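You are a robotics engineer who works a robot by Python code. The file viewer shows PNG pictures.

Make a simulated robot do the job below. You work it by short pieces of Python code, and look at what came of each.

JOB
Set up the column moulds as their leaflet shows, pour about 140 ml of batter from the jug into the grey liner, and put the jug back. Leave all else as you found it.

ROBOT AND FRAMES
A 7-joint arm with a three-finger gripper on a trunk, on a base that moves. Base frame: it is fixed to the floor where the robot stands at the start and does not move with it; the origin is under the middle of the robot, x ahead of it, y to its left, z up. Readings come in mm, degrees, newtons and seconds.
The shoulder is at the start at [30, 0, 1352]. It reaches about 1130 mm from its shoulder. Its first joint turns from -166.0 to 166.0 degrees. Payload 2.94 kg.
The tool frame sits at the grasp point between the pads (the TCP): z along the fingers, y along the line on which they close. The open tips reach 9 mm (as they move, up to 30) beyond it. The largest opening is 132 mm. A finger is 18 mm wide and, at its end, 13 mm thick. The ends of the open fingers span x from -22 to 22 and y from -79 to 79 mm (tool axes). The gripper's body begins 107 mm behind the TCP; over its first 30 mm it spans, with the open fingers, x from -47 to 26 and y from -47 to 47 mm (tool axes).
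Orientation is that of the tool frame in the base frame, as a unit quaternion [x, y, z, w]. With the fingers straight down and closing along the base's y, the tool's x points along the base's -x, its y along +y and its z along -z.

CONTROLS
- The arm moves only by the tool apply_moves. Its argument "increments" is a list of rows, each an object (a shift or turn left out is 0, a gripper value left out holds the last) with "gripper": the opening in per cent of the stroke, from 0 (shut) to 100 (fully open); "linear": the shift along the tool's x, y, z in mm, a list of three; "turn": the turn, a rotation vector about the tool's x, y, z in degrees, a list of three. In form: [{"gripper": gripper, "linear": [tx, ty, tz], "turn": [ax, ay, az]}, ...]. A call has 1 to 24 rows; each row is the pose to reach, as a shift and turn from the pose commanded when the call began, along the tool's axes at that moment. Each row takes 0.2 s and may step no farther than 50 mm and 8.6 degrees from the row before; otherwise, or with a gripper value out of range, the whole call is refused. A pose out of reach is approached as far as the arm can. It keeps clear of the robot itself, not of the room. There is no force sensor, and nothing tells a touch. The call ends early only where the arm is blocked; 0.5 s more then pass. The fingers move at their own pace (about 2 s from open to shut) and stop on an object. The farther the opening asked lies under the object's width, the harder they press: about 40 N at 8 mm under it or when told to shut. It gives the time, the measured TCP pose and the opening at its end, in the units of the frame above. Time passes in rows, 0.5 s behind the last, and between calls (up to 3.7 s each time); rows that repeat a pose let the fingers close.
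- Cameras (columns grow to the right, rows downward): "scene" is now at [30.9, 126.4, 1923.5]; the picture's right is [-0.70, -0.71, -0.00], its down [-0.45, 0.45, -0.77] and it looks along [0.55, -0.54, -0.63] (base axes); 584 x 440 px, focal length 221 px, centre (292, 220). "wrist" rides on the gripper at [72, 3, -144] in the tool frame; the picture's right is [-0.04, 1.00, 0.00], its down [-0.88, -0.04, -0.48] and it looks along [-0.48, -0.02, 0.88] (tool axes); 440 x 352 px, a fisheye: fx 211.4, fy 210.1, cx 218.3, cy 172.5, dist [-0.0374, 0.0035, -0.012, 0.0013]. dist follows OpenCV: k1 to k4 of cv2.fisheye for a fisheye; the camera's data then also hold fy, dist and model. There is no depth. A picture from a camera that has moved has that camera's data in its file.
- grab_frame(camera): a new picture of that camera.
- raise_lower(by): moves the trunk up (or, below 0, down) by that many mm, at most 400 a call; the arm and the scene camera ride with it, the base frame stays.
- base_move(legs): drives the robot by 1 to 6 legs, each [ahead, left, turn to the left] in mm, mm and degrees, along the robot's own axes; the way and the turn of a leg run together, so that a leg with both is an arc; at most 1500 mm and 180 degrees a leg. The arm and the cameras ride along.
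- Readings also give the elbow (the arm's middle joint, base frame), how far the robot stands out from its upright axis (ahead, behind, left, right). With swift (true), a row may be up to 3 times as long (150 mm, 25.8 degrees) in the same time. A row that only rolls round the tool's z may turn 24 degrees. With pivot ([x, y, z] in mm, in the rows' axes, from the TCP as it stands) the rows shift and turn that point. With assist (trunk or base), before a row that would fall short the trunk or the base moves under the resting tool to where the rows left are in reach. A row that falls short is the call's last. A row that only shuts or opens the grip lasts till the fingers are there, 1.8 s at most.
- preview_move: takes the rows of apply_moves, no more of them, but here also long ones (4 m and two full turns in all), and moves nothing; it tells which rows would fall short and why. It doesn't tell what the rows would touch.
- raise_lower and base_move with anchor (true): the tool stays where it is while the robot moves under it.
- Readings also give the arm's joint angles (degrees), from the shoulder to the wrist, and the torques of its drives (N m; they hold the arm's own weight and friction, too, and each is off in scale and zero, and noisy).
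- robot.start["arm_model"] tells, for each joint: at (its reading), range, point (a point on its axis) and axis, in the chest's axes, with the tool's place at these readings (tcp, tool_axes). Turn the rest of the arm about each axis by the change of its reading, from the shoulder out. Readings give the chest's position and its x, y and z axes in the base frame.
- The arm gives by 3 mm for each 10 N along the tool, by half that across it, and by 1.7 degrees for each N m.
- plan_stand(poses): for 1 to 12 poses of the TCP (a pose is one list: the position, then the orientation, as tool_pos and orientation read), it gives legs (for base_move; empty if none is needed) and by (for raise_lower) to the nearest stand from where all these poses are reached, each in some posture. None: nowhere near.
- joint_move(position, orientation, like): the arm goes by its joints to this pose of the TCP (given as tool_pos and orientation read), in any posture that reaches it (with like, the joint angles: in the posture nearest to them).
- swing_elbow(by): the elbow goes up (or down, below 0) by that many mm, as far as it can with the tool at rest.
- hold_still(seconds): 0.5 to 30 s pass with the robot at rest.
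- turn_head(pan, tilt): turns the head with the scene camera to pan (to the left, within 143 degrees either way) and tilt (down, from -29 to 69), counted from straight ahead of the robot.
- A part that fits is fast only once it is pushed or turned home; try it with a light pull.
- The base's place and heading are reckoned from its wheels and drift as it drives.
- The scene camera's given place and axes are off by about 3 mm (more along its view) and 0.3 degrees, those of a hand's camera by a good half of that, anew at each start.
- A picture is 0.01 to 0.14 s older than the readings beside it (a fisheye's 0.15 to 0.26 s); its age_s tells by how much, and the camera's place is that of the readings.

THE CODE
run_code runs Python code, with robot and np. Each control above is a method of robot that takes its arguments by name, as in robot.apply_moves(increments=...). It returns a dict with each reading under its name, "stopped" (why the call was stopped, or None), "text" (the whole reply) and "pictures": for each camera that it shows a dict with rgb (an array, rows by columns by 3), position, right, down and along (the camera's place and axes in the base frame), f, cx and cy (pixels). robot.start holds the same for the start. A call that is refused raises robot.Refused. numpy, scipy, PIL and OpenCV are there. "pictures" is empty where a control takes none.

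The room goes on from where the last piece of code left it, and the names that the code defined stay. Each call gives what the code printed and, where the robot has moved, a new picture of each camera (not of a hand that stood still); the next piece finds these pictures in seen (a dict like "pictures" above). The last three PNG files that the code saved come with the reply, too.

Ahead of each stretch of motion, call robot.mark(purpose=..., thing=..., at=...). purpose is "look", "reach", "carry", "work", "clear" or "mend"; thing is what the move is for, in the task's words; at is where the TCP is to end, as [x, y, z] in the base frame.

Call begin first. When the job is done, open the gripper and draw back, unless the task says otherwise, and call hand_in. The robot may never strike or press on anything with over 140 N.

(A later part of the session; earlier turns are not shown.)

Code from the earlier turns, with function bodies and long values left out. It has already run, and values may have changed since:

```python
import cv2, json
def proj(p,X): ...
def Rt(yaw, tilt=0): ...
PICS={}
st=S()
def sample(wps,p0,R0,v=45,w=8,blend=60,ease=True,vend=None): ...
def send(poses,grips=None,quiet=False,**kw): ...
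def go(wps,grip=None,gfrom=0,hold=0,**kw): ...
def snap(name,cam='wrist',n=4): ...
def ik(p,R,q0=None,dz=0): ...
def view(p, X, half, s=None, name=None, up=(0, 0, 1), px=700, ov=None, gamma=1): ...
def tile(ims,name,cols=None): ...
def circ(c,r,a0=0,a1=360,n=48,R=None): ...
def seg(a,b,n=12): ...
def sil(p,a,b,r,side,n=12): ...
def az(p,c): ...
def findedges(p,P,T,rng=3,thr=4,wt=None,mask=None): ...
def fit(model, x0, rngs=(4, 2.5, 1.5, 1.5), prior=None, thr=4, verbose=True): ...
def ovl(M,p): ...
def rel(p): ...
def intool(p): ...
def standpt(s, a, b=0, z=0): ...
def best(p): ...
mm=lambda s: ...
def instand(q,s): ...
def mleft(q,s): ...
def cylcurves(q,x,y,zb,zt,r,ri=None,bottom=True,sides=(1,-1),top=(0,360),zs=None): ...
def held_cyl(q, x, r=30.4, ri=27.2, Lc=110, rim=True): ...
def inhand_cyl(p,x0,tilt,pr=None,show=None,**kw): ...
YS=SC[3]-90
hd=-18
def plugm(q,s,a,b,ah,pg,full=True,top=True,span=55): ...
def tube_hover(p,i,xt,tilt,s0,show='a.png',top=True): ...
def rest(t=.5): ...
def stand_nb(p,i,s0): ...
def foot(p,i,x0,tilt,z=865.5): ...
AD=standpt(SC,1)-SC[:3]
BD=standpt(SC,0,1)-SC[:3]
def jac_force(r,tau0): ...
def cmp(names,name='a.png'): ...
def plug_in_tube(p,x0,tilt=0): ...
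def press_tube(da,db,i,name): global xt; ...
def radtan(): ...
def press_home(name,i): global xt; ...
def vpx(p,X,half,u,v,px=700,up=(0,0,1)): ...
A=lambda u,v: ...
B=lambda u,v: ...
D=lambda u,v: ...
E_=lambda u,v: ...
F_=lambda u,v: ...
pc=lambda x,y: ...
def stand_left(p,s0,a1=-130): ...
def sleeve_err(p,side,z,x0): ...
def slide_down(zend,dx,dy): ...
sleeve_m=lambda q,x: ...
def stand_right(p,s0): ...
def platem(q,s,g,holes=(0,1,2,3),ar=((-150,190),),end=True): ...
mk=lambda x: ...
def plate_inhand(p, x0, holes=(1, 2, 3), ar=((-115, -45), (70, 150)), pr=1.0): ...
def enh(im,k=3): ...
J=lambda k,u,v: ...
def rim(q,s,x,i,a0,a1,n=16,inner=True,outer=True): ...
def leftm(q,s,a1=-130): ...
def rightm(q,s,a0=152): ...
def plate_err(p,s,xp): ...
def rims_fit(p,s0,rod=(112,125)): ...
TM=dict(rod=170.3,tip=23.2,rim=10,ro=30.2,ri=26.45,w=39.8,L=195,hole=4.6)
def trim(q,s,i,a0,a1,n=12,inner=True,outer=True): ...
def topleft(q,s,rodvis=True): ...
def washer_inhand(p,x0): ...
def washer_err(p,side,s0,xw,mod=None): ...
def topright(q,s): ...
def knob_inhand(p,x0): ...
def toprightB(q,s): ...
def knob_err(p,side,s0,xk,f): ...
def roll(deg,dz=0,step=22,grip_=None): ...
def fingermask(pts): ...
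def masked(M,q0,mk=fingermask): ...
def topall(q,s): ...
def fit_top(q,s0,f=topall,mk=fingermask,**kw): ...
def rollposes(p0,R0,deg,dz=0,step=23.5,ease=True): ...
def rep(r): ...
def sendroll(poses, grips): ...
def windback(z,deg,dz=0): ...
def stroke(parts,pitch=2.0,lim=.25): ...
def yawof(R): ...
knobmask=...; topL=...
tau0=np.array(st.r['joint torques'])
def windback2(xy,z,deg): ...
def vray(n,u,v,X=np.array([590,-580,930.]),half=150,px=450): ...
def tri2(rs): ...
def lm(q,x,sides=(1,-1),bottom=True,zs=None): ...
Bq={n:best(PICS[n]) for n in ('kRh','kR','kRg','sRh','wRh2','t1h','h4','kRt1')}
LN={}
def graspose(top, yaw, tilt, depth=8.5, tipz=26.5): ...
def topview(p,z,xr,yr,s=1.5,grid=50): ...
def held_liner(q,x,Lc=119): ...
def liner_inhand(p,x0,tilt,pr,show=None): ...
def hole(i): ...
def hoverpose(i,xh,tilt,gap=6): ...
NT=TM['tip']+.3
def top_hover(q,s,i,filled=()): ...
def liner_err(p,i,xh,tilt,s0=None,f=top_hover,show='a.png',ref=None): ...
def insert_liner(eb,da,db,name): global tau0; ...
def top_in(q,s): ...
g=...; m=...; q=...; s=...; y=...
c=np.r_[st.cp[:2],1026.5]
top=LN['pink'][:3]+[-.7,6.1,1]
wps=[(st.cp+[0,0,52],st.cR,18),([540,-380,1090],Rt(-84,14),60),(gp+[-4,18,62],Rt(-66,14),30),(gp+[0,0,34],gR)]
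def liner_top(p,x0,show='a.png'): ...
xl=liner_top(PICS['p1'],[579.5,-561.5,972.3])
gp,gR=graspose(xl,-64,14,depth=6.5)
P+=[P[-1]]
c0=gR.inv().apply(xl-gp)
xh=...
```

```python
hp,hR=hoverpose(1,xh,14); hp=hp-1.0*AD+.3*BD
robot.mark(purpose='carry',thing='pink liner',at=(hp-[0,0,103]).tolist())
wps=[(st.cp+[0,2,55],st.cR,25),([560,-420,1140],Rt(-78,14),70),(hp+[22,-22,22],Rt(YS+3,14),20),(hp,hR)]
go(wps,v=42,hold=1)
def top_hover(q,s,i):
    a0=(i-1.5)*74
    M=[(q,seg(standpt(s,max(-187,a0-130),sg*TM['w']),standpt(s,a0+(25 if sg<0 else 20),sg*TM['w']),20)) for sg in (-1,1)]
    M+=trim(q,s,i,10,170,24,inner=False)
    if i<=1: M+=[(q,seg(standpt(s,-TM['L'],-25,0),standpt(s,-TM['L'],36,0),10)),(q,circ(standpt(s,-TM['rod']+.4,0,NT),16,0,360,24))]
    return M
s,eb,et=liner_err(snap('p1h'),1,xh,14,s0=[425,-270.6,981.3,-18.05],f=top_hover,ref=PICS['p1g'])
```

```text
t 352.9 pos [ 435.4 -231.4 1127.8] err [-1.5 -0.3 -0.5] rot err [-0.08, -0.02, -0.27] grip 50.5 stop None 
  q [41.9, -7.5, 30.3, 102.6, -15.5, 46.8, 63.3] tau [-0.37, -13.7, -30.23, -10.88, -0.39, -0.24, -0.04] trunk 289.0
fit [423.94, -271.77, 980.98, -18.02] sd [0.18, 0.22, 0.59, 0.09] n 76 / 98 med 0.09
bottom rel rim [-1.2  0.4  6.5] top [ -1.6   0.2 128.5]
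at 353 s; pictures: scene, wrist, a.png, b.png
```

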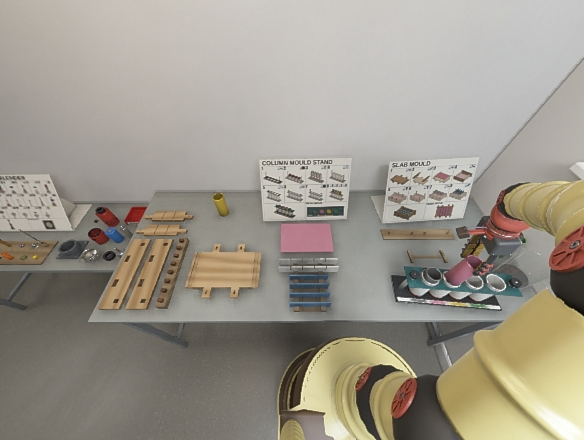

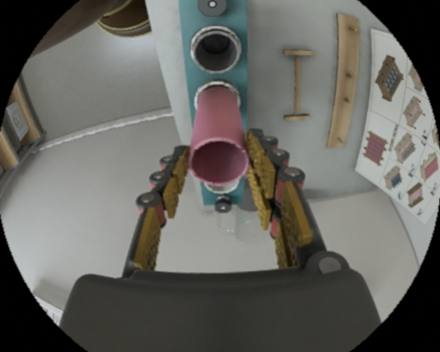

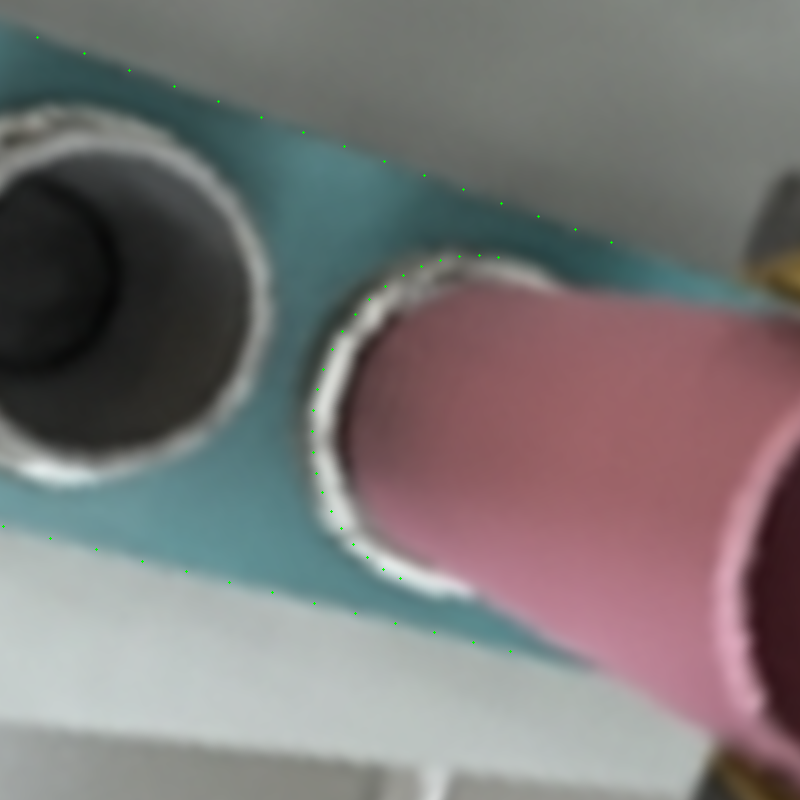

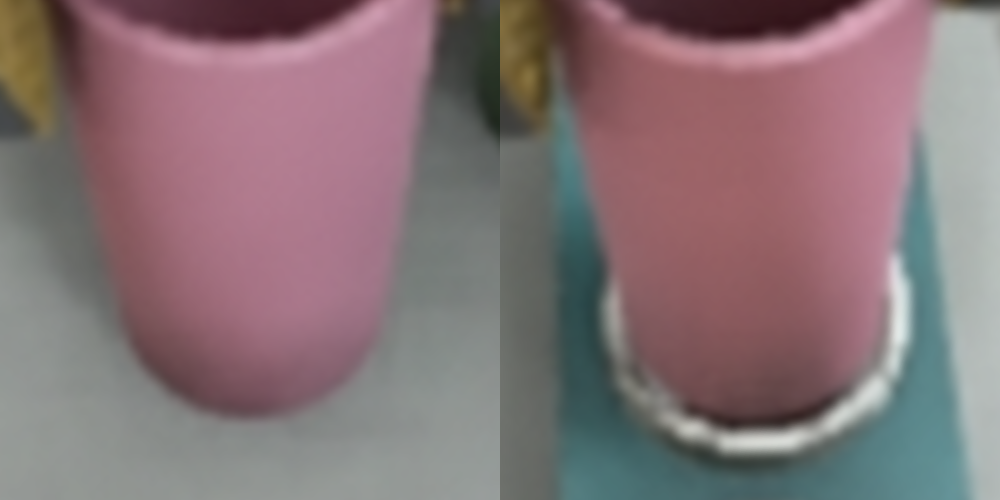

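```python
def insert_liner(eb,da,db,name):
    global tau0
    tau0=np.array(st.r['joint torques']); R=st.cR; c=st.cp+da*AD+db*BD; z0=c[2]-eb[2]
    robot.mark(purpose='carry',thing=name+' liner',at=[c[0],c[1],z0-97])
    r=send([(np.r_[c[:2],z],R) for z in (z0+4,z0,z0-5,z0-11)],quiet=True); rep(r)
    if jac_force(r,tau0)>4 or st.p[2]-st.cp[2]>2.8: print('not started'); return None
    r=send([(np.r_[c[:2],z0-d],R) for d in (24,45,66,83,93,99,103)],quiet=True); rep(r); print('depth',z0-st.p[2])
    return z0
z0=insert_liner(eb,.5,-.3,'pink')
p=snap('p1d'); view(rel(p),hole(1)+[0,0,10],60,name='a.png',px=800);
```

```text
cmd [ 436.5 -231.5 1110.8] meas [ 434.3 -233.3 1111.2] F -0.2 J7 63.8 tau [-0.46, -0.39, 0.06] w 50.5 rot err [ 0.  -0.1  0.2] None
cmd [ 436.5 -231.5 1018.8] meas [ 433.7 -232.1 1024.2] F 13.8 J7 69.2 tau [0.01, -0.41, -0.01] w 50.5 rot err [ 0.  -0.3  0. ] None
depth 97.57425451365998
at 356 s; pictures: scene, wrist, a.png
```

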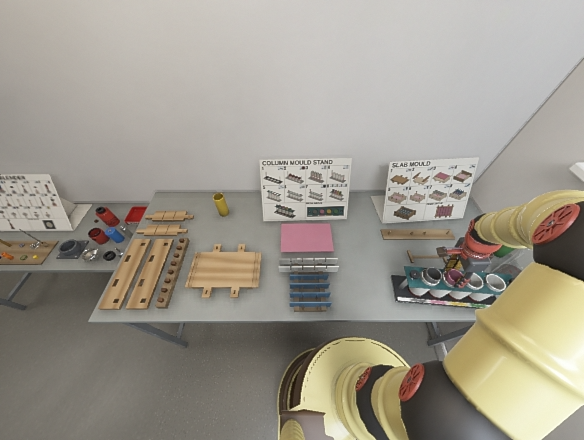

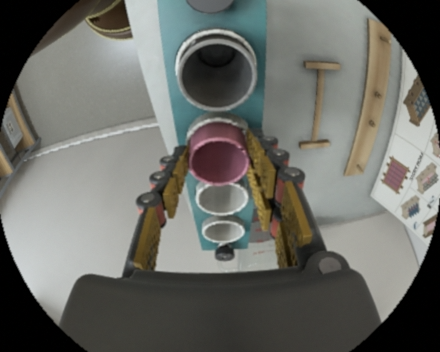

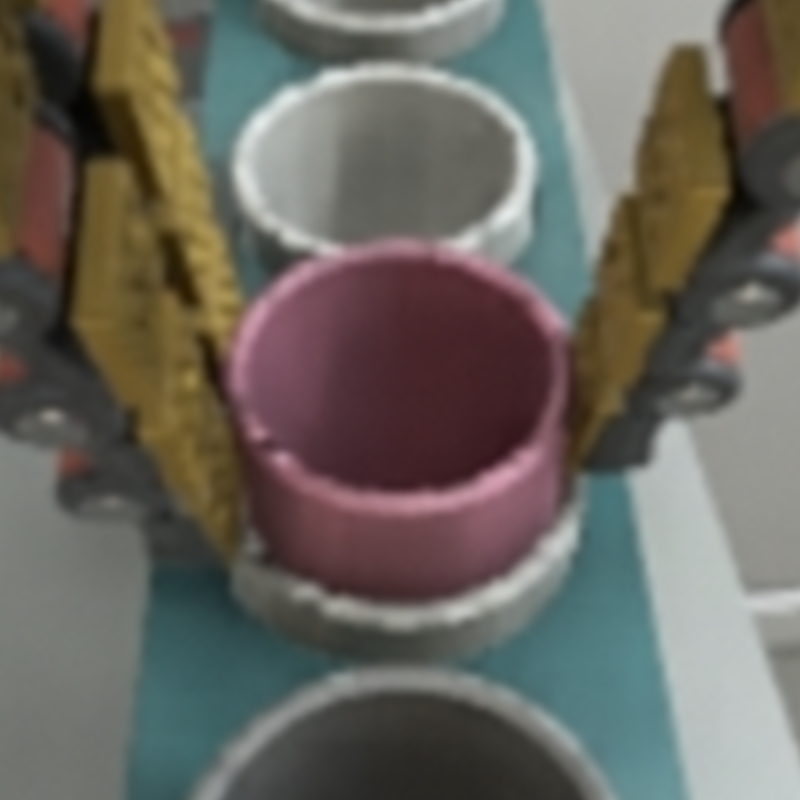

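```python
robot.mark(purpose='clear',thing='pink liner',at=[436,-231,1075])
c=np.r_[st.cp[:2],1023.8]; send([(c,st.cR),(c,st.cR)],[None,50],quiet=True); rep(st.r)
p=snap('p1rel')
top=LN['yellow'][:3]+[2,3,3.5]; gp,gR=graspose(top,23,20,depth=6.5)
robot.mark(purpose='reach',thing='yellow liner',at=gp.tolist())
wps=[(st.cp+[0,0,58],st.cR,20),([640,130,1120],Rt(-35,17),150),(gp+[-40,-24,72],Rt(19,20),40),(gp+[0,0,34],gR)]
for w_ in sample(wps,st.cp,st.cR)[::4]: q_,e=ik(*w_); print(w_[0].round(),q_.round(),round(e,1))
go(wps,v=48,hold=1)
xl=liner_top(snap('y1'),top)
```

```text
cmd [ 436.5 -231.5 1023.8] meas [ 435.  -232.5 1023.5] F -0.1 J7 69.2 tau [-0.35, -0.29, 0.08] w 65.5 rot err [-0.  -0.2  0.2] None
[ 436. -231. 1048.] [ 42.  -7.  42.  99. -18.  39.  66.] 0.0
[ 507. -105. 1095.] [ 26. -22.  45. 106. -15.  41.  54.] 0.0
[ 593.   44. 1110.] [  3. -27.  45. 108. -14.  41.  46.] 0.0
[ 692.  186. 1109.] [-15. -17.  42. 101. -14.  39.  40.] 0.0
[ 804.  316. 1092.] [-26.   2.  36.  87. -11.  38.  32.] 0.0
[ 917.  445. 1072.] [-33.  24.  28.  67.  -6.  42.  17.] 0.0
[1033.  560. 1029.] [-36.  55.  15.  35.  -0.  55.   1.] 0.0
t 364.2 pos [1042.6  560.9 1016.1] err [-0.  -4.7 -3.1] rot err [-0.25, 0.33, -0.08] grip 65.5 stop None 
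  q [-35.6, 58.8, 9.3, 37.1, 0.0, 54.8, -0.3] tau [-0.03, -31.89, -40.3, -12.24, -0.06, -0.56, 0.0] trunk 289.0
[1044.8  568.6  976.6] 92
[1044.7  568.6  976.6] 92
[1044.8  568.6  976.6] 92
at 364 s; pictures: scene, wrist, a.png
```

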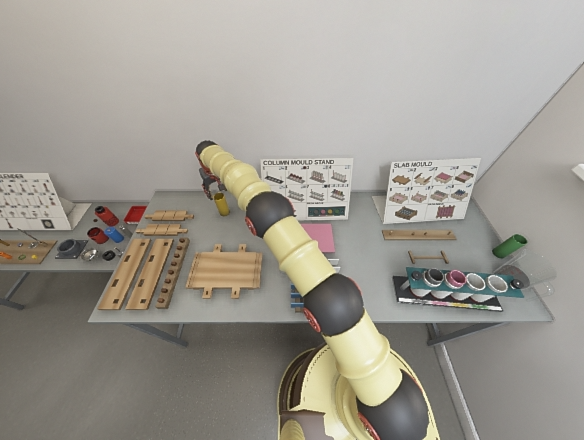

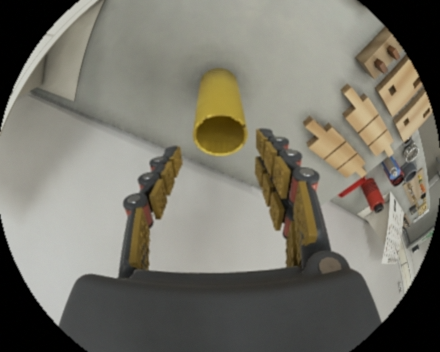

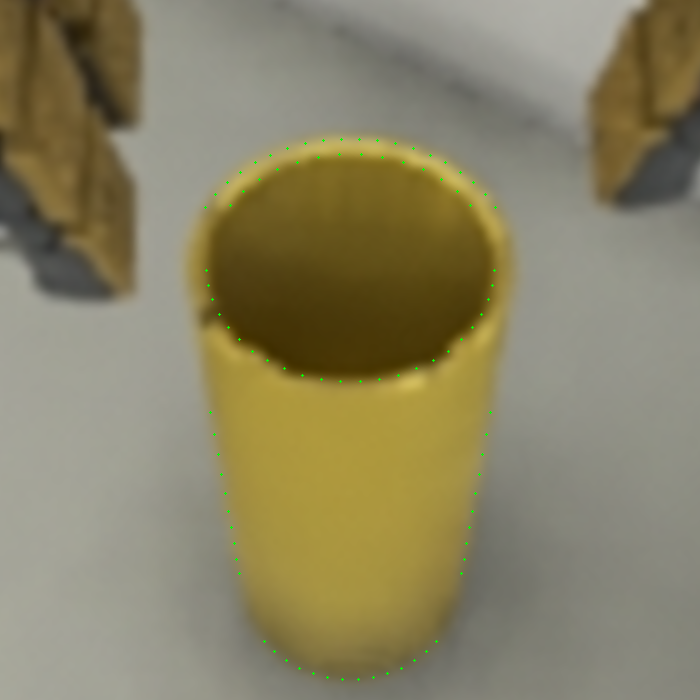

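```python
gp,gR=graspose(xl,23,20,depth=5.0)
robot.mark(purpose='reach',thing='yellow liner',at=gp.tolist())
P=sample([(gp,gR)],st.cp,st.cR,v=17); P+=[P[-1]]
send(P,[50]*(len(P)-1)+[30])
c0=gR.inv().apply(xl-gp); print(c0)
xh,up=liner_inhand(snap('y1g'),np.r_[c0+[-.3,0,-1.5],-.3,0,25.3,119],20,lambda x:np.r_[(x[3:5]-[-.3,0])/.4,(x[5]-25.3)/.3,(x[6]-119)/1.5],'b.png')
```

```text
t 366.8 pos [1039.   563.2  987.2] err [ 0.1 -2.9 -1.8] rot err [-0.25, 0.33, -0.08] grip 50.5 stop None 
  q [-35.8, 59.0, 10.9, 38.2, -0.2, 51.9, 0.0] tau [-1.69, -29.94, -37.73, -11.2, -0.04, -0.38, 0.06] trunk 289.0
[-1.7 -0.  13.8]
fit [-1.66, 0.03, 13.89, 0.2, -0.11, 25.1, 119.29] sd [0.28, 0.14, 0.6, 0.11, 0.21, 0.16, 1.13] n 93 / 94 med 0.15
at 367 s; pictures: scene, wrist, b.png
```

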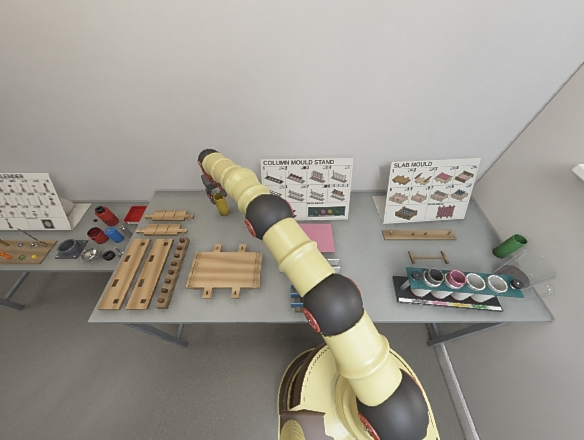

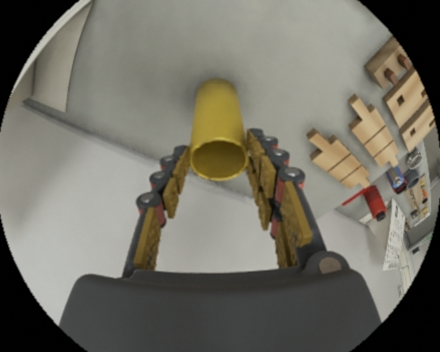

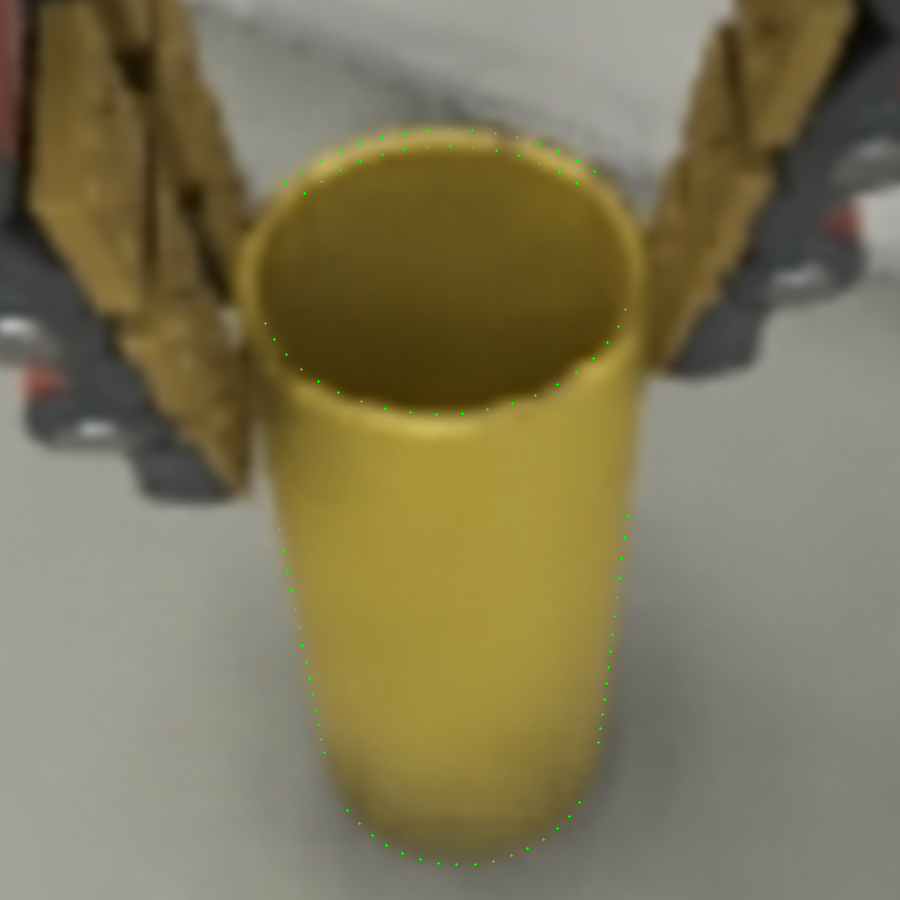

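```python
hp,hR=hoverpose(2,xh,20); hp=hp+.3*BD
robot.mark(purpose='carry',thing='yellow liner',at=(hp-[0,0,103]).tolist())
wps=[(st.cp+[-4,-2,55],st.cR,25),([860,420,1130],Rt(8,20),100),([610,10,1180],Rt(-50,20),150),(hp+[22,-4,42],Rt(YS+3,20),28),(hp,hR)]
for w_ in sample(wps,st.cp,st.cR,v=46)[::3]: q_,e=ik(*w_); print(w_[0].round(),q_.round(),round(e,1))
go(wps,v=46,hold=1)
def top_hover(q,s,i):
    a0=(i-1.5)*74
    M=[(q,seg(standpt(s,max(-187,a0-130),sg*TM['w']),standpt(s,a0+(25 if sg<0 else 20),sg*TM['w']),20)) for sg in (-1,1)]
    M+=trim(q,s,i,10,170,24,inner=False)
    if i==2: M+=[(q,circ(standpt(s,TM['rod'],0,NT),16,hd+20,hd+160,10))]
    return M
s,eb,et=liner_err(snap('y1h'),2,xh,20,s0=[424.3,-271.3,981.2,-18.05],f=top_hover,ref=PICS['y1g'])
```

```text
[1037.  565. 1014.] [-36.  56.  15.  35.   0.  54.  -0.] 0.0
[ 955.  498. 1083.] [-34.  31.  25.  58.  -2.  46.   6.] 0.0
[ 862.  410. 1125.] [-31.  10.  32.  77.  -6.  42.  16.] 0.0
[ 786.  299. 1145.] [-24.  -6.  37.  89. -10.  41.  27.] 0.0
[ 716.  184. 1159.] [-14. -18.  41.  97. -13.  42.  35.] 0.0
[ 646.   69. 1172.] [ -1. -26.  43. 102. -13.  44.  38.] 0.0
[ 578.  -48. 1177.] [ 16. -28.  43. 102. -14.  46.  40.] 0.0
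[ 512. -167. 1177.] [ 31. -22.  41.  98. -16.  47.  46.] 0.0
[ 446. -285. 1174.] [ 44. -10.  38.  90. -18.  49.  55.] 0.0
t 374.9 pos [ 412.  -301.7 1131.8] err [-2.2 -1.4 -0.2] rot err [-0.04, 0.01, -0.24] grip 50.5 stop None 
  q [46.4, -4.4, 31.7, 97.2, -21.8, 43.9, 63.0] tau [-0.88, -14.85, -31.64, -10.96, -0.34, -0.33, -0.03] trunk 289.0
fit [425.97, -270.37, 981.67, -18.06] sd [0.13, 0.27, 0.62, 0.12] n 60 / 74 med 0.16
bottom rel rim [ 2.1 -2.6  5.8] top [  1.7  -2.1 127.8]
at 375 s; pictures: scene, wrist, a.png, b.png
```

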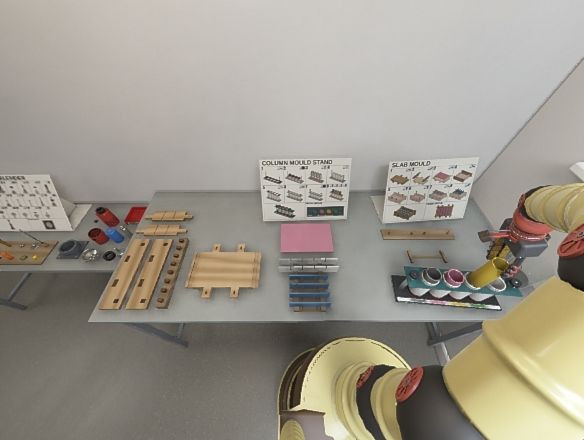

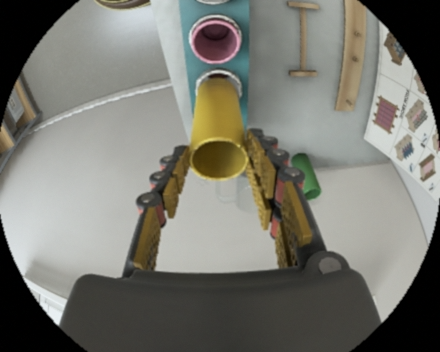

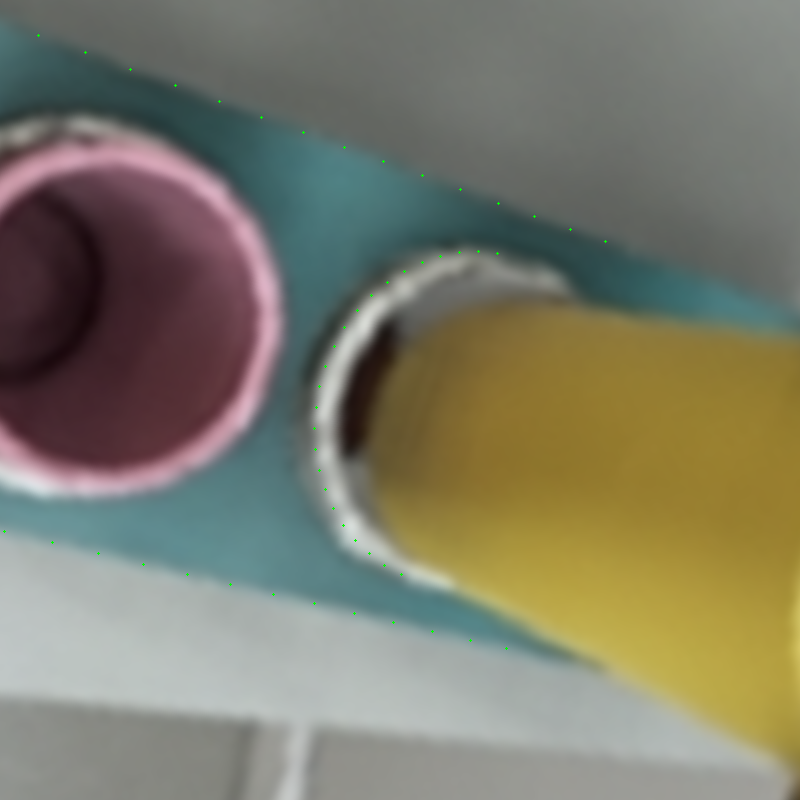

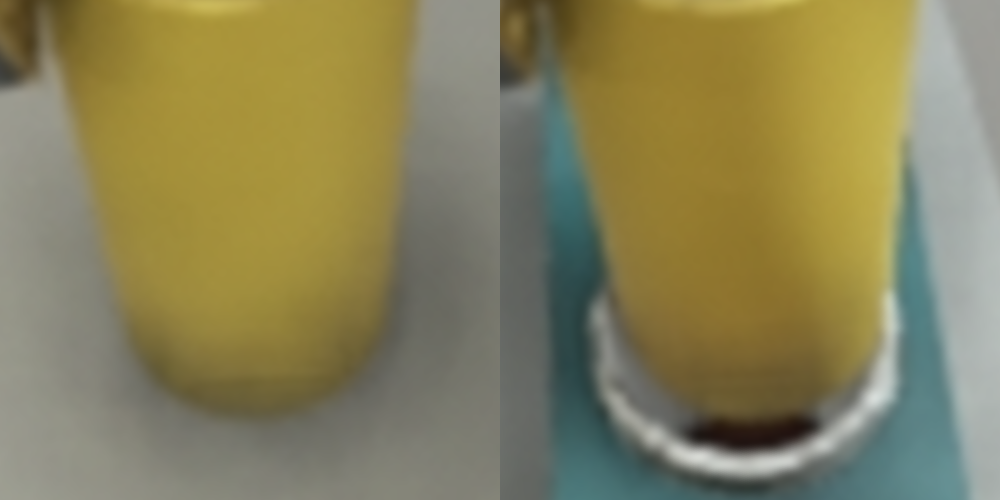

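```python
z0=insert_liner(eb,-1.2,2.0,'yellow')
p=snap('y1d'); view(rel(p),hole(2)+[0,0,10],60,name='a.png',px=800);
```

```text
cmd [ 416.5 -299.7 1115.1] meas [ 413.5 -302.1 1115.1] F -0.6 J7 64.4 tau [-0.39, -0.27, -0.04] w 50.5 rot err [0.1 0.  0.1] None
cmd [ 416.5 -299.7 1023.1] meas [ 415.1 -300.2 1029. ] F 9.7 J7 71.7 tau [0.03, -0.67, 0.07] w 50.5 rot err [ 0.1 -0.1  0.2] None
depth 97.13952134929286
at 378 s; pictures: scene, wrist, a.png
```

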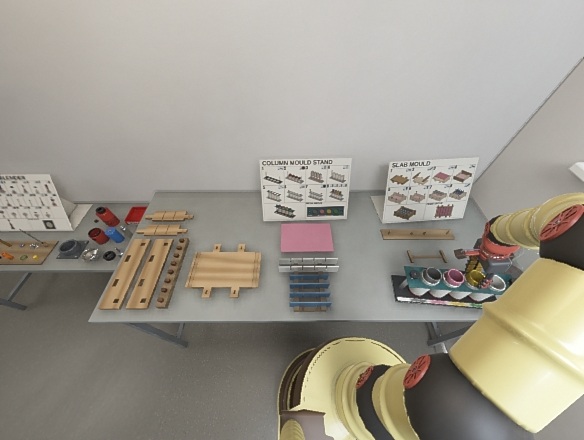

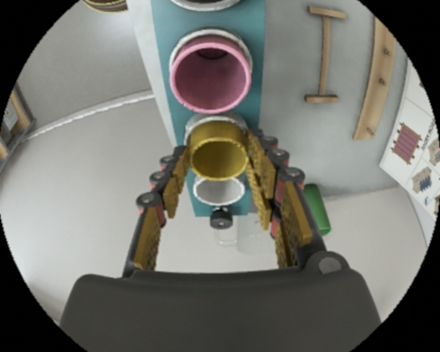

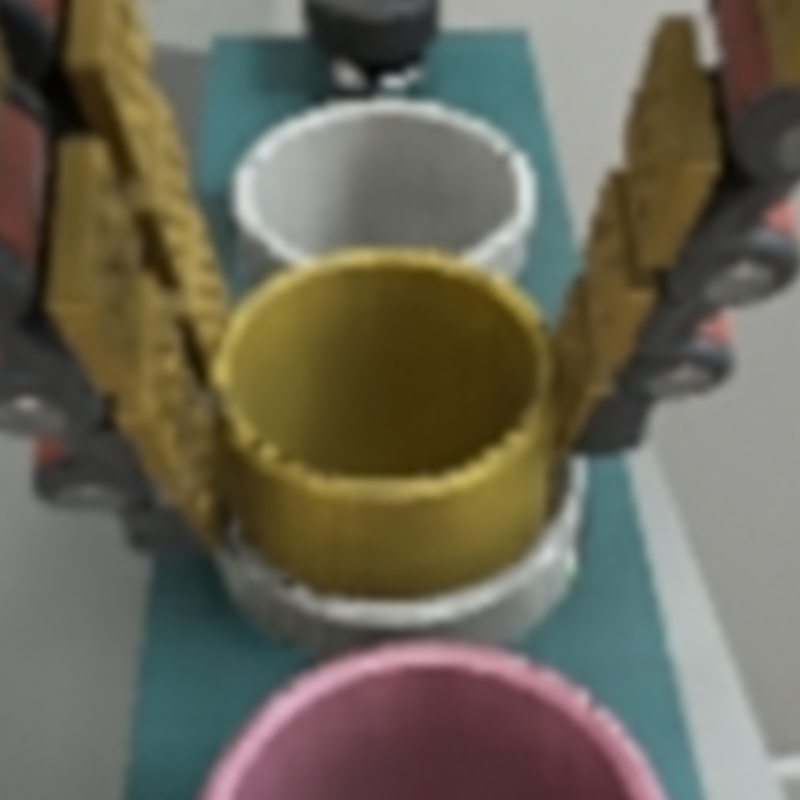

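```python
robot.mark(purpose='clear',thing='yellow liner',at=[416,-300,1080])
c=np.r_[st.cp[:2],1028.3]; send([(c,st.cR),(c,st.cR)],[None,50],quiet=True); rep(st.r)
p=snap('y1rel')
top=LN['green'][:3]+[2.2,3.8,2]; gp,gR=graspose(top,-68,20,depth=5.5)
robot.mark(purpose='reach',thing='green liner',at=gp.tolist())
wps=[(st.cp+[0,0,55],st.cR,18),([500,-490,1095],Rt(-82,20),60),(gp+[-2,16,76],Rt(-69,20),25),(gp+[0,0,34],gR)]
go(wps,hold=1)
xl=liner_top(snap('n1'),top)
```

```text
cmd [ 416.5 -299.7 1028.3] meas [ 415.  -300.5 1027.8] F -0.7 J7 71.7 tau [-0.48, -0.19, 0.09] w 65.8 rot err [ 0.2  0.1 -0.1] None
t 381.6 pos [ 525.9 -624.9 1016.9] err [-3.  -0.  -2.4] rot err [-0.2, 0.14, 0.16] grip 65.8 stop None 
  q [55.0, 51.6, 14.1, 44.3, -0.1, 49.7, -0.2] tau [-0.48, -30.34, -40.24, -12.92, -0.16, -0.65, 0.07] trunk 289.0
[ 531.3 -631.8  972.5] 39
[ 532.  -633.7  974.1] 79
[ 532.  -633.7  974.1] 79
at 382 s; pictures: scene, wrist, a.png
```

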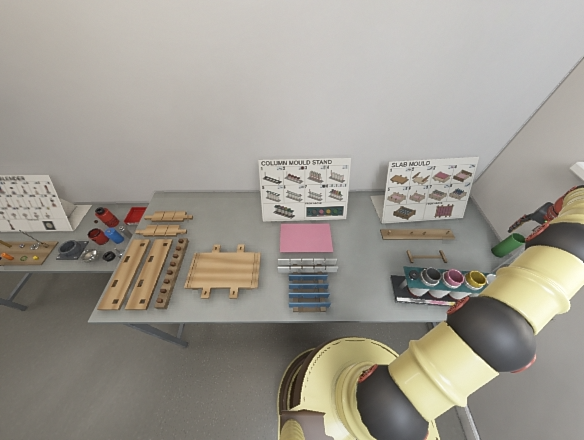

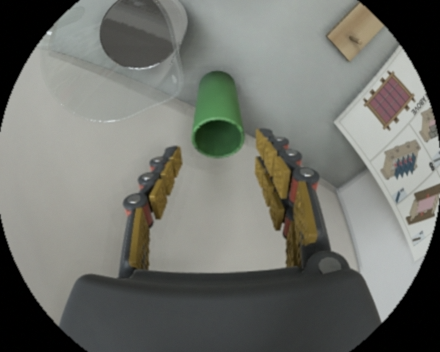

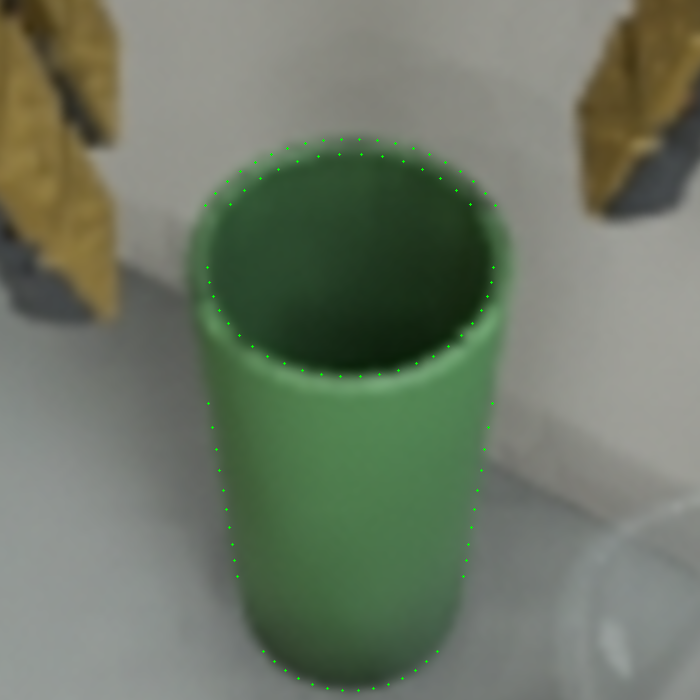

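```python
gp,gR=graspose(xl,-68,20,depth=5.5)
robot.mark(purpose='reach',thing='green liner',at=gp.tolist())
P=sample([(gp,gR)],st.cp,st.cR,v=17); P+=[P[-1]]
send(P,[50]*(len(P)-1)+[30])
c0=gR.inv().apply(xl-gp); print(c0)
xh,up=liner_inhand(snap('n1g'),np.r_[c0+[-.3,0,-1.],-.2,0,25.3,119],20,lambda x:np.r_[(x[3:5]-[-.2,0])/.4,(x[5]-25.3)/.3,(x[6]-119)/1.5],'c.png')
assert 49.5<st.r['gripper_width']<51.5 and np.linalg.norm(xh[:3]-c0)<4
hp,hR=hoverpose(3,xh,20); hp=hp+1.0*BD
robot.mark(purpose='carry',thing='green liner',at=(hp-[0,0,103]).tolist())
wps=[(st.cp+[3,5,50],st.cR,22),([555,-520,1130],Rt(-76,20),60),(hp+[50,-22,45],Rt(YS+6,20),35),(hp,hR)]
go(wps,v=40,hold=1)
s,eb,et=liner_err(snap('n1h'),3,xh,20,s0=[425,-271,981.4,-18.05],f=top_hover,ref=PICS['n1g'])
```

```text
t 383.8 pos [ 526.6 -629.1  986.2] err [-3.  -1.3  0.2] rot err [-0.12, 0.23, 0.06] grip 50.5 stop None 
  q [55.0, 54.0, 14.5, 43.3, -0.2, 47.8, -0.1] tau [-0.71, -30.34, -39.78, -11.64, -0.1, -0.71, 0.1] trunk 289.0
[-1.9 -0.  13.3]
fit [-0.19, -0.11, 12.01, -0.28, 0.12, 25.31, 118.81] sd [0.28, 0.14, 0.63, 0.11, 0.21, 0.16, 1.13] n 80 / 94 med 0.08
t 386.8 pos [ 388.4 -372.  1131.5] err [-3.   0.8  0.8] rot err [-0.3, -0.02, -0.15] grip 50.5 stop None 
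  q [52.3, 2.8, 29.5, 90.2, -19.6, 43.9, 55.4] tau [-0.07, -17.91, -33.47, -10.94, -0.4, -0.35, -0.04] trunk 289.0
fit [426.15, -273.25, 979.69, -18.07] sd [0.17, 0.28, 0.61, 0.12] n 61 / 64 med 0.17
bottom rel rim [-0.9 -1.3  7.8] top [ -1.2  -2.1 129.8]
at 387 s; pictures: scene, wrist, c.png, a.png, b.png
```

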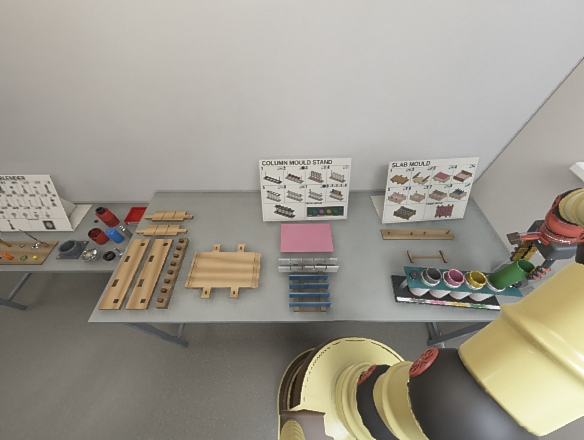

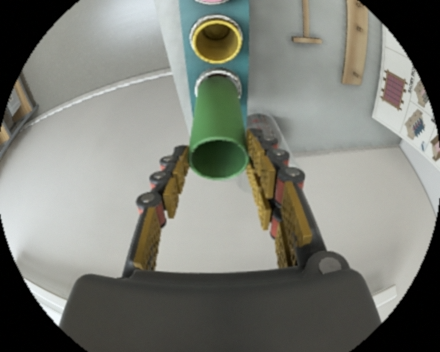

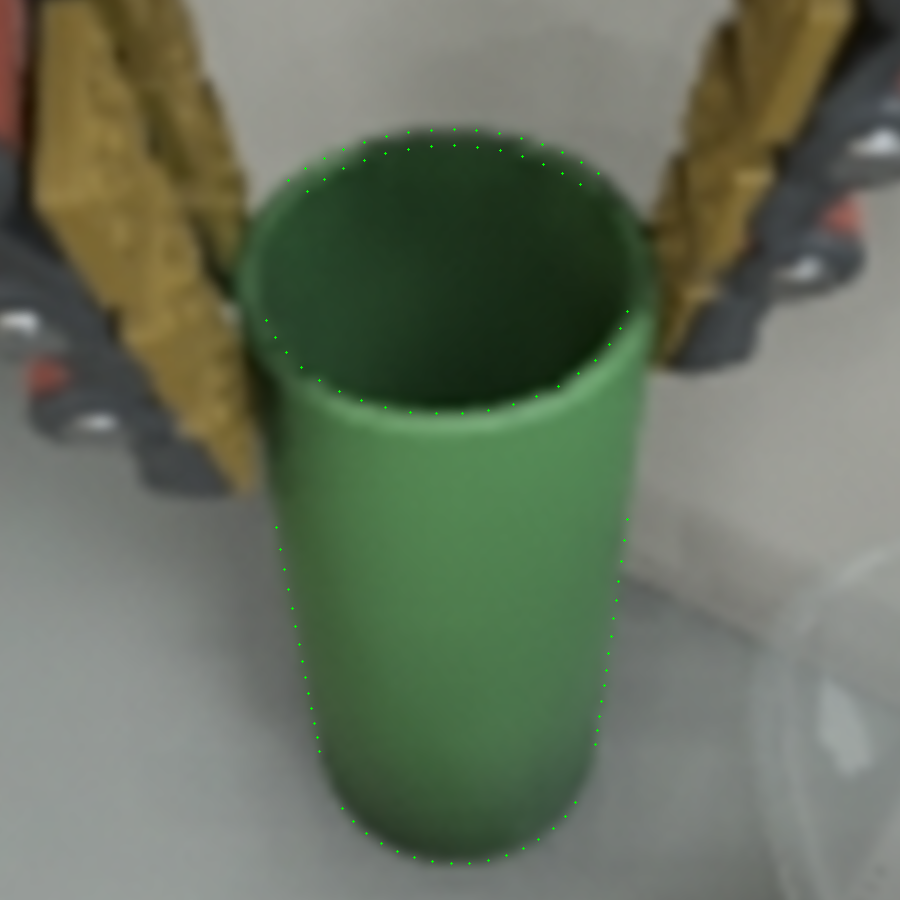

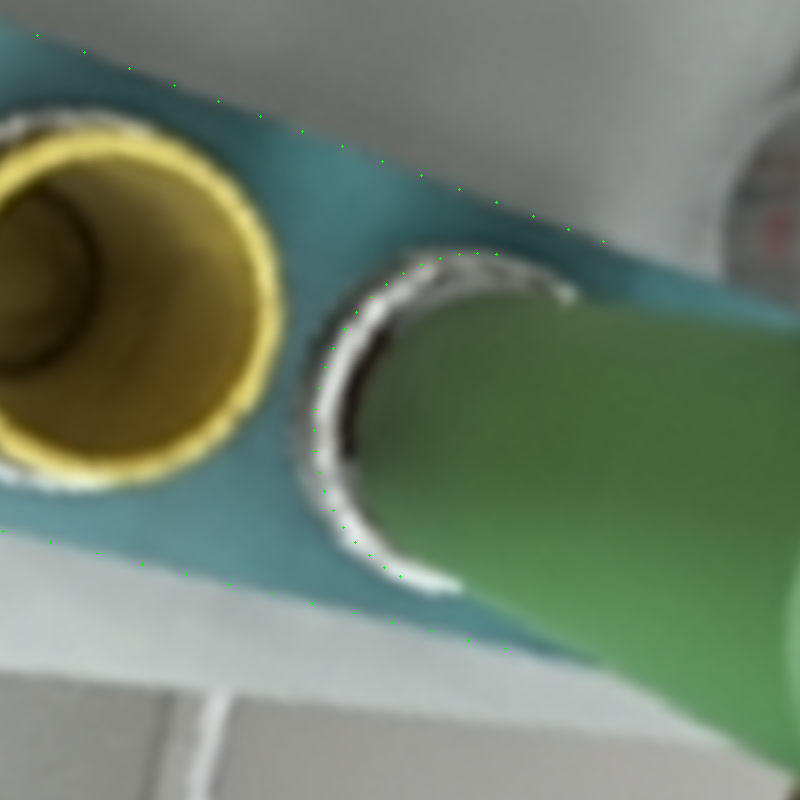

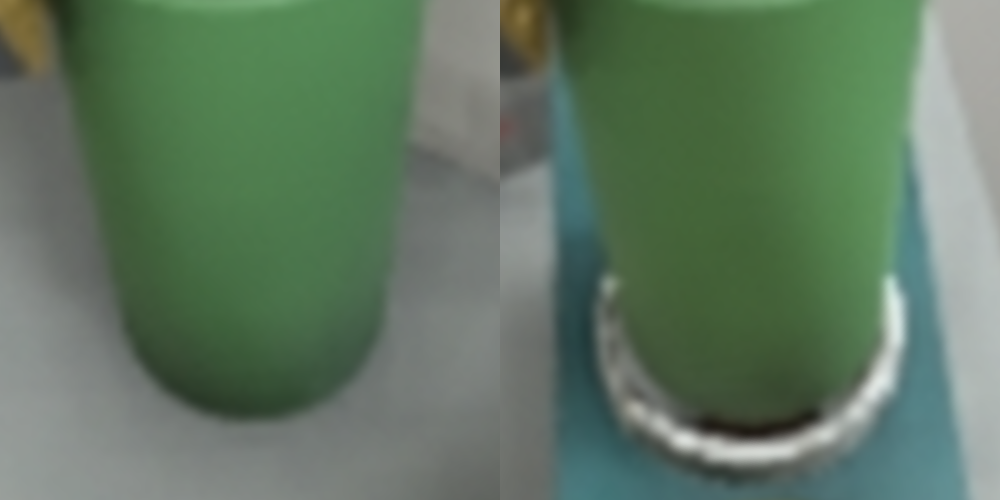

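```python
eb[2]-=.8
z0=insert_liner(eb,.3,1.1,'green')
p=snap('n1d'); view(rel(p),hole(3)+[0,0,10],60,name='a.png',px=800);
```

```text
cmd [ 392.4 -373.4 1112.7] meas [ 389.  -374.3 1112.4] F -0.9 J7 56.4 tau [-0.41, -0.46, -0.02] w 50.5 rot err [ 0.1 -0.1  0.2] None
cmd [ 392.4 -373.4 1020.7] meas [ 389.9 -374.  1027.2] F 9.0 J7 62.5 tau [-0.14, -0.85, 0.2] w 50.5 rot err [ 0.2 -0.1 -0.1] None
depth 96.48535814435218
at 390 s; pictures: scene, wrist, a.png
```

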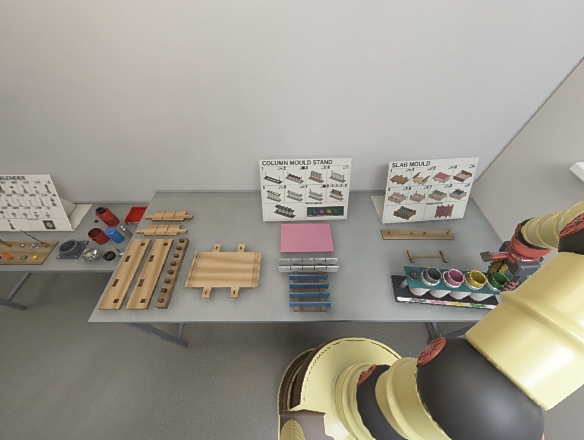

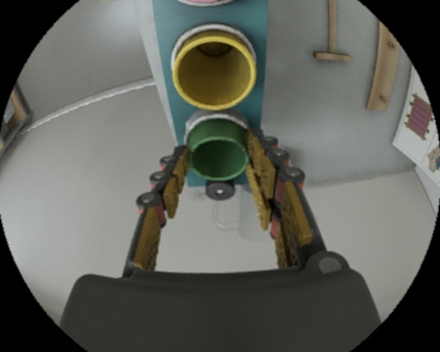

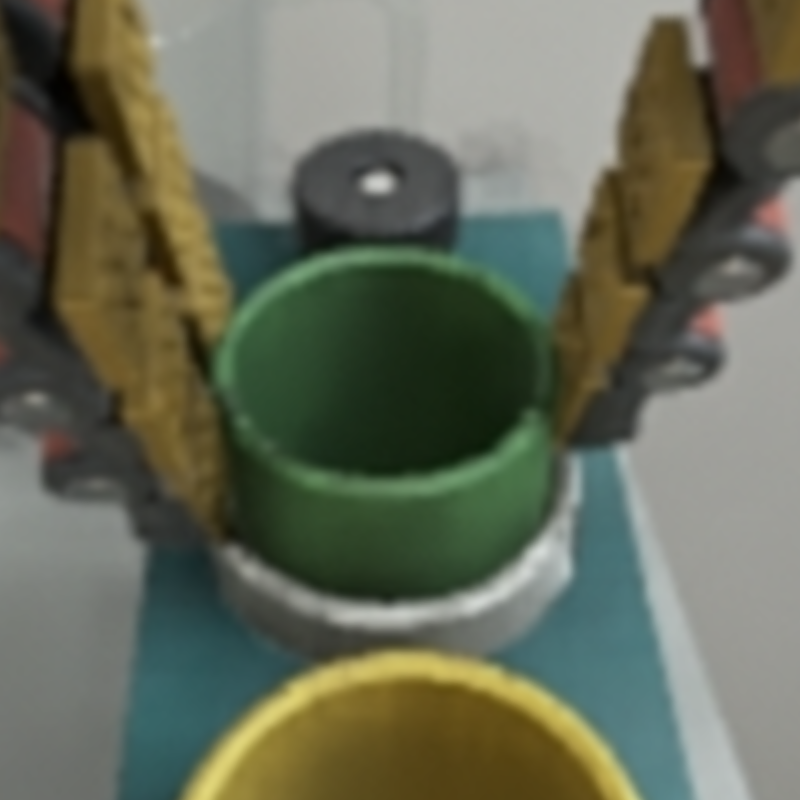

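```python
XJ=np.array([400,-563,930.])
use=['kRh','kRw3','kRl','kRw6','g1','p1','p1g','n1','n1g','w1','sR','kRt1']
ims=[]
for n in use:
    im=np.ascontiguousarray(enh(view(best(PICS[n]),XJ,125,px=480))); cv2.putText(im,f'{n}',(3,15),0,.5,(0,255,0),1); ims.append(im)
tile(ims,'a.png',4)
```

```text
at 390 s; pictures: a.png
```

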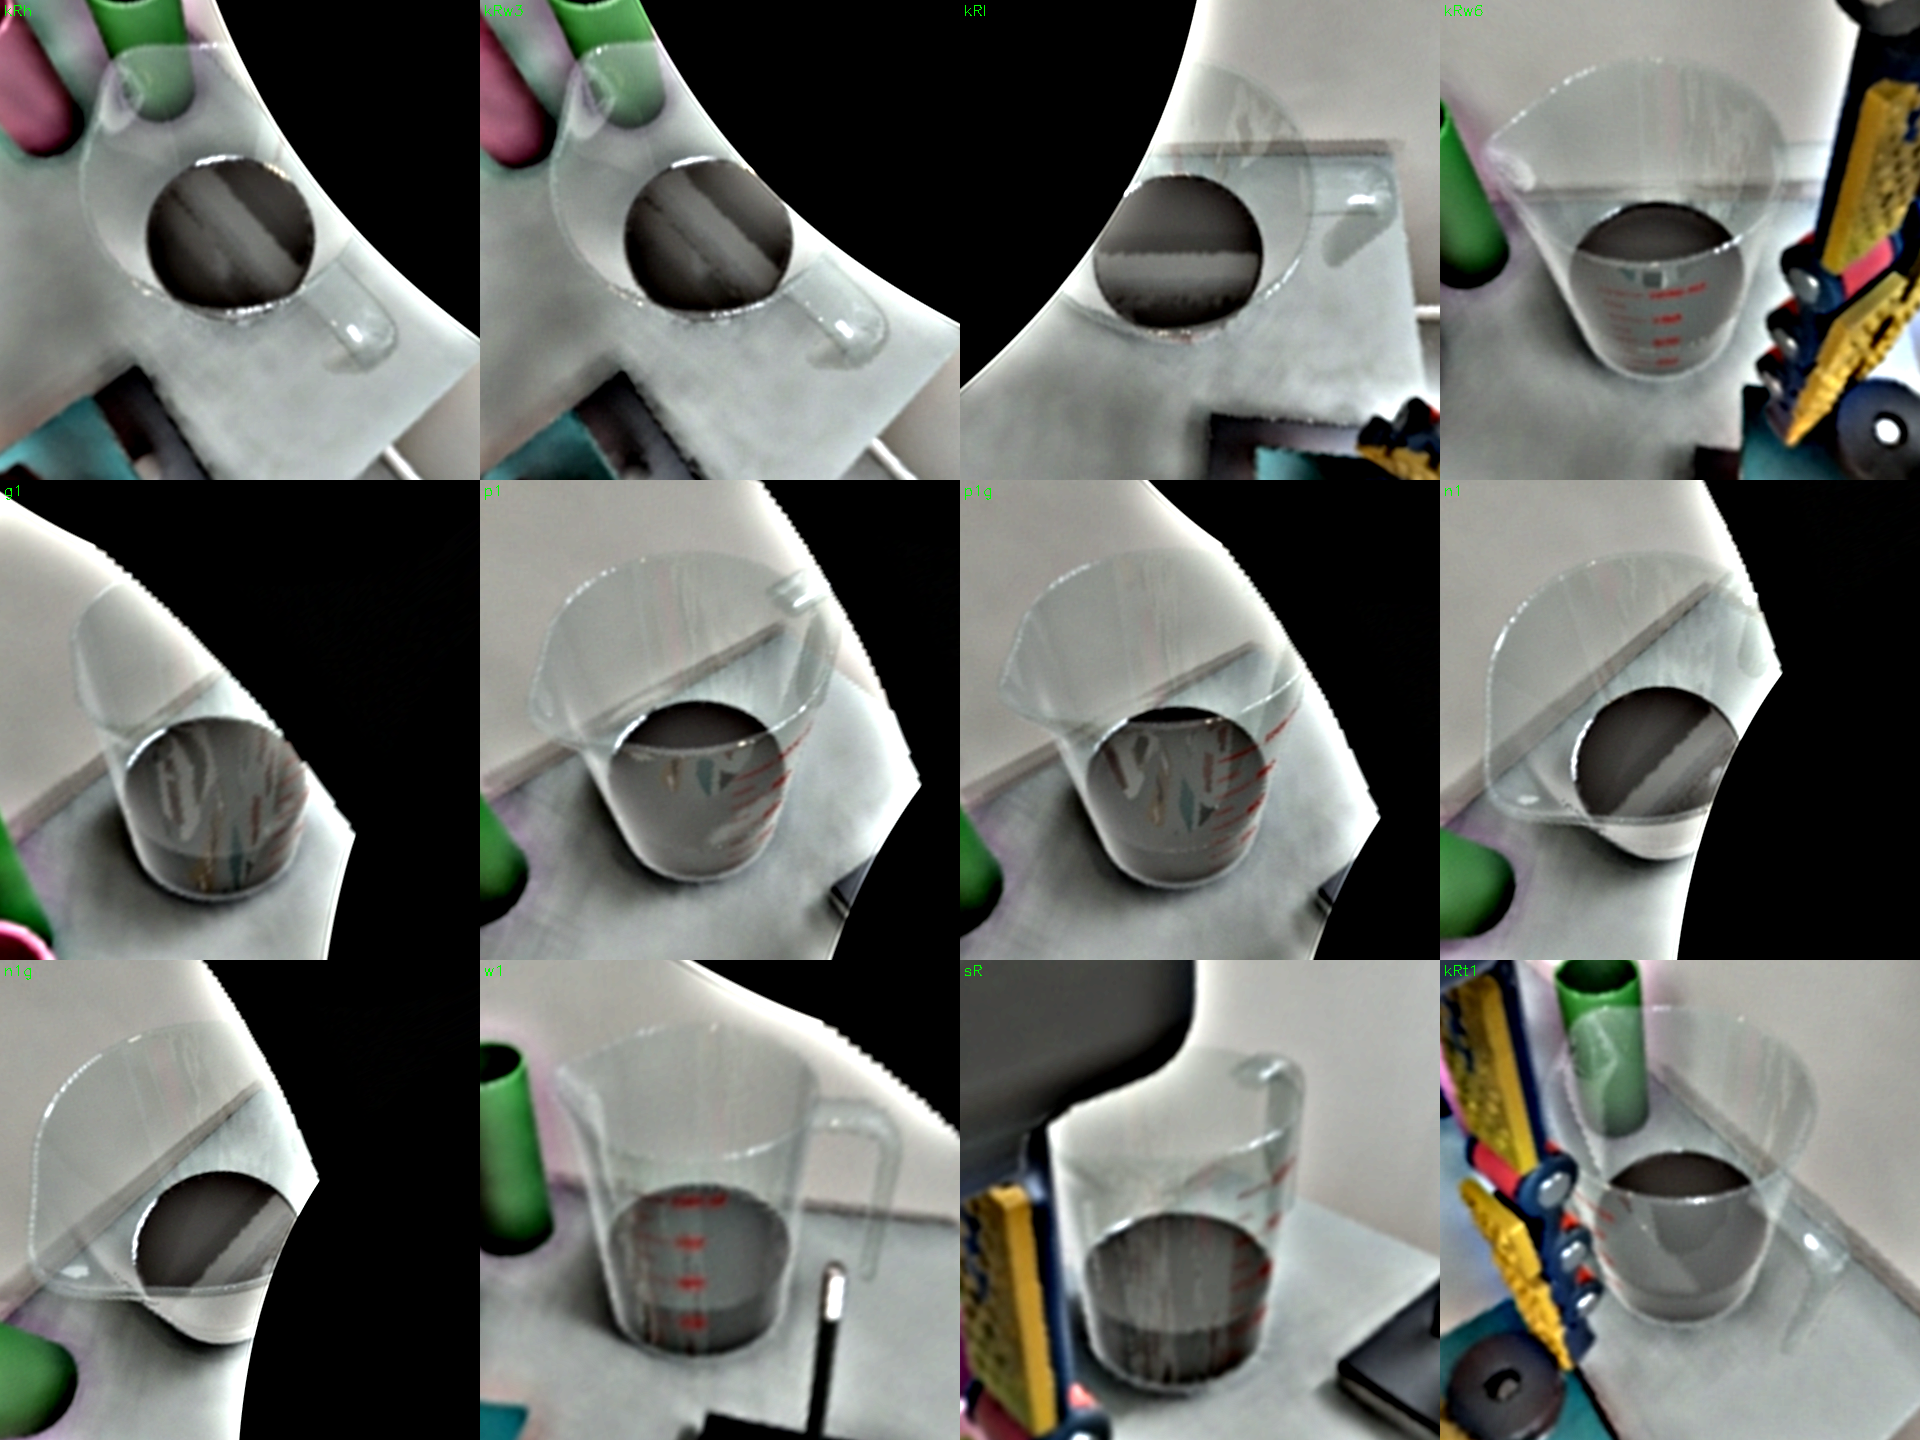

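```python
for n in use+['kRh2','kRp','kRs5']: Bq[n]=best(PICS[n])
def valid(q,PT_):
    uv=proj(q,PT_[0]); k=(np.hypot(uv[:,0]-218,uv[:,1]-172)<222)&(uv[:,1]>4)&(uv[:,0]>4)&(uv[:,0]<436); return (PT_[0][k],PT_[1][k])
def batm(x):
    M=[]
    for n,(a0,a1) in dict(kRh=(70,290),kRw3=(70,290),kRl=(70,290),kRw6=(100,260),g1=(100,260),p1=(100,260),p1g=(100,260),n1=(90,270),n1g=(90,270),w1=(100,260),sR=(100,260)).items():
        q=Bq[n]; a=az(q,x[:2]); M.append((q,circ(x[:3],x[3],a+a0,a+a1,30)))
    for n in ('w1','sR','g1'):
        q=Bq[n]; a=az(q,x[:2]); M.append((q,circ(x[:3],x[3],a-50,a+50,14)))
    return M
xb=fit(batm,[410,-565,893,49],rngs=(5,3,2,1.5),thr=3)
ims=[]
for n in use:
    im=view(Bq[n],XJ,125,px=480,ov=ovl(batm(xb),Bq[n])); ims.append(im)
tile(ims,'a.png',4)
```

```text
fit [412.6, -569.53, 894.01, 50.38] sd [0.09, 0.13, 0.21, 0.09] n 330 / 372 med 0.48
at 390 s; pictures: a.png
```

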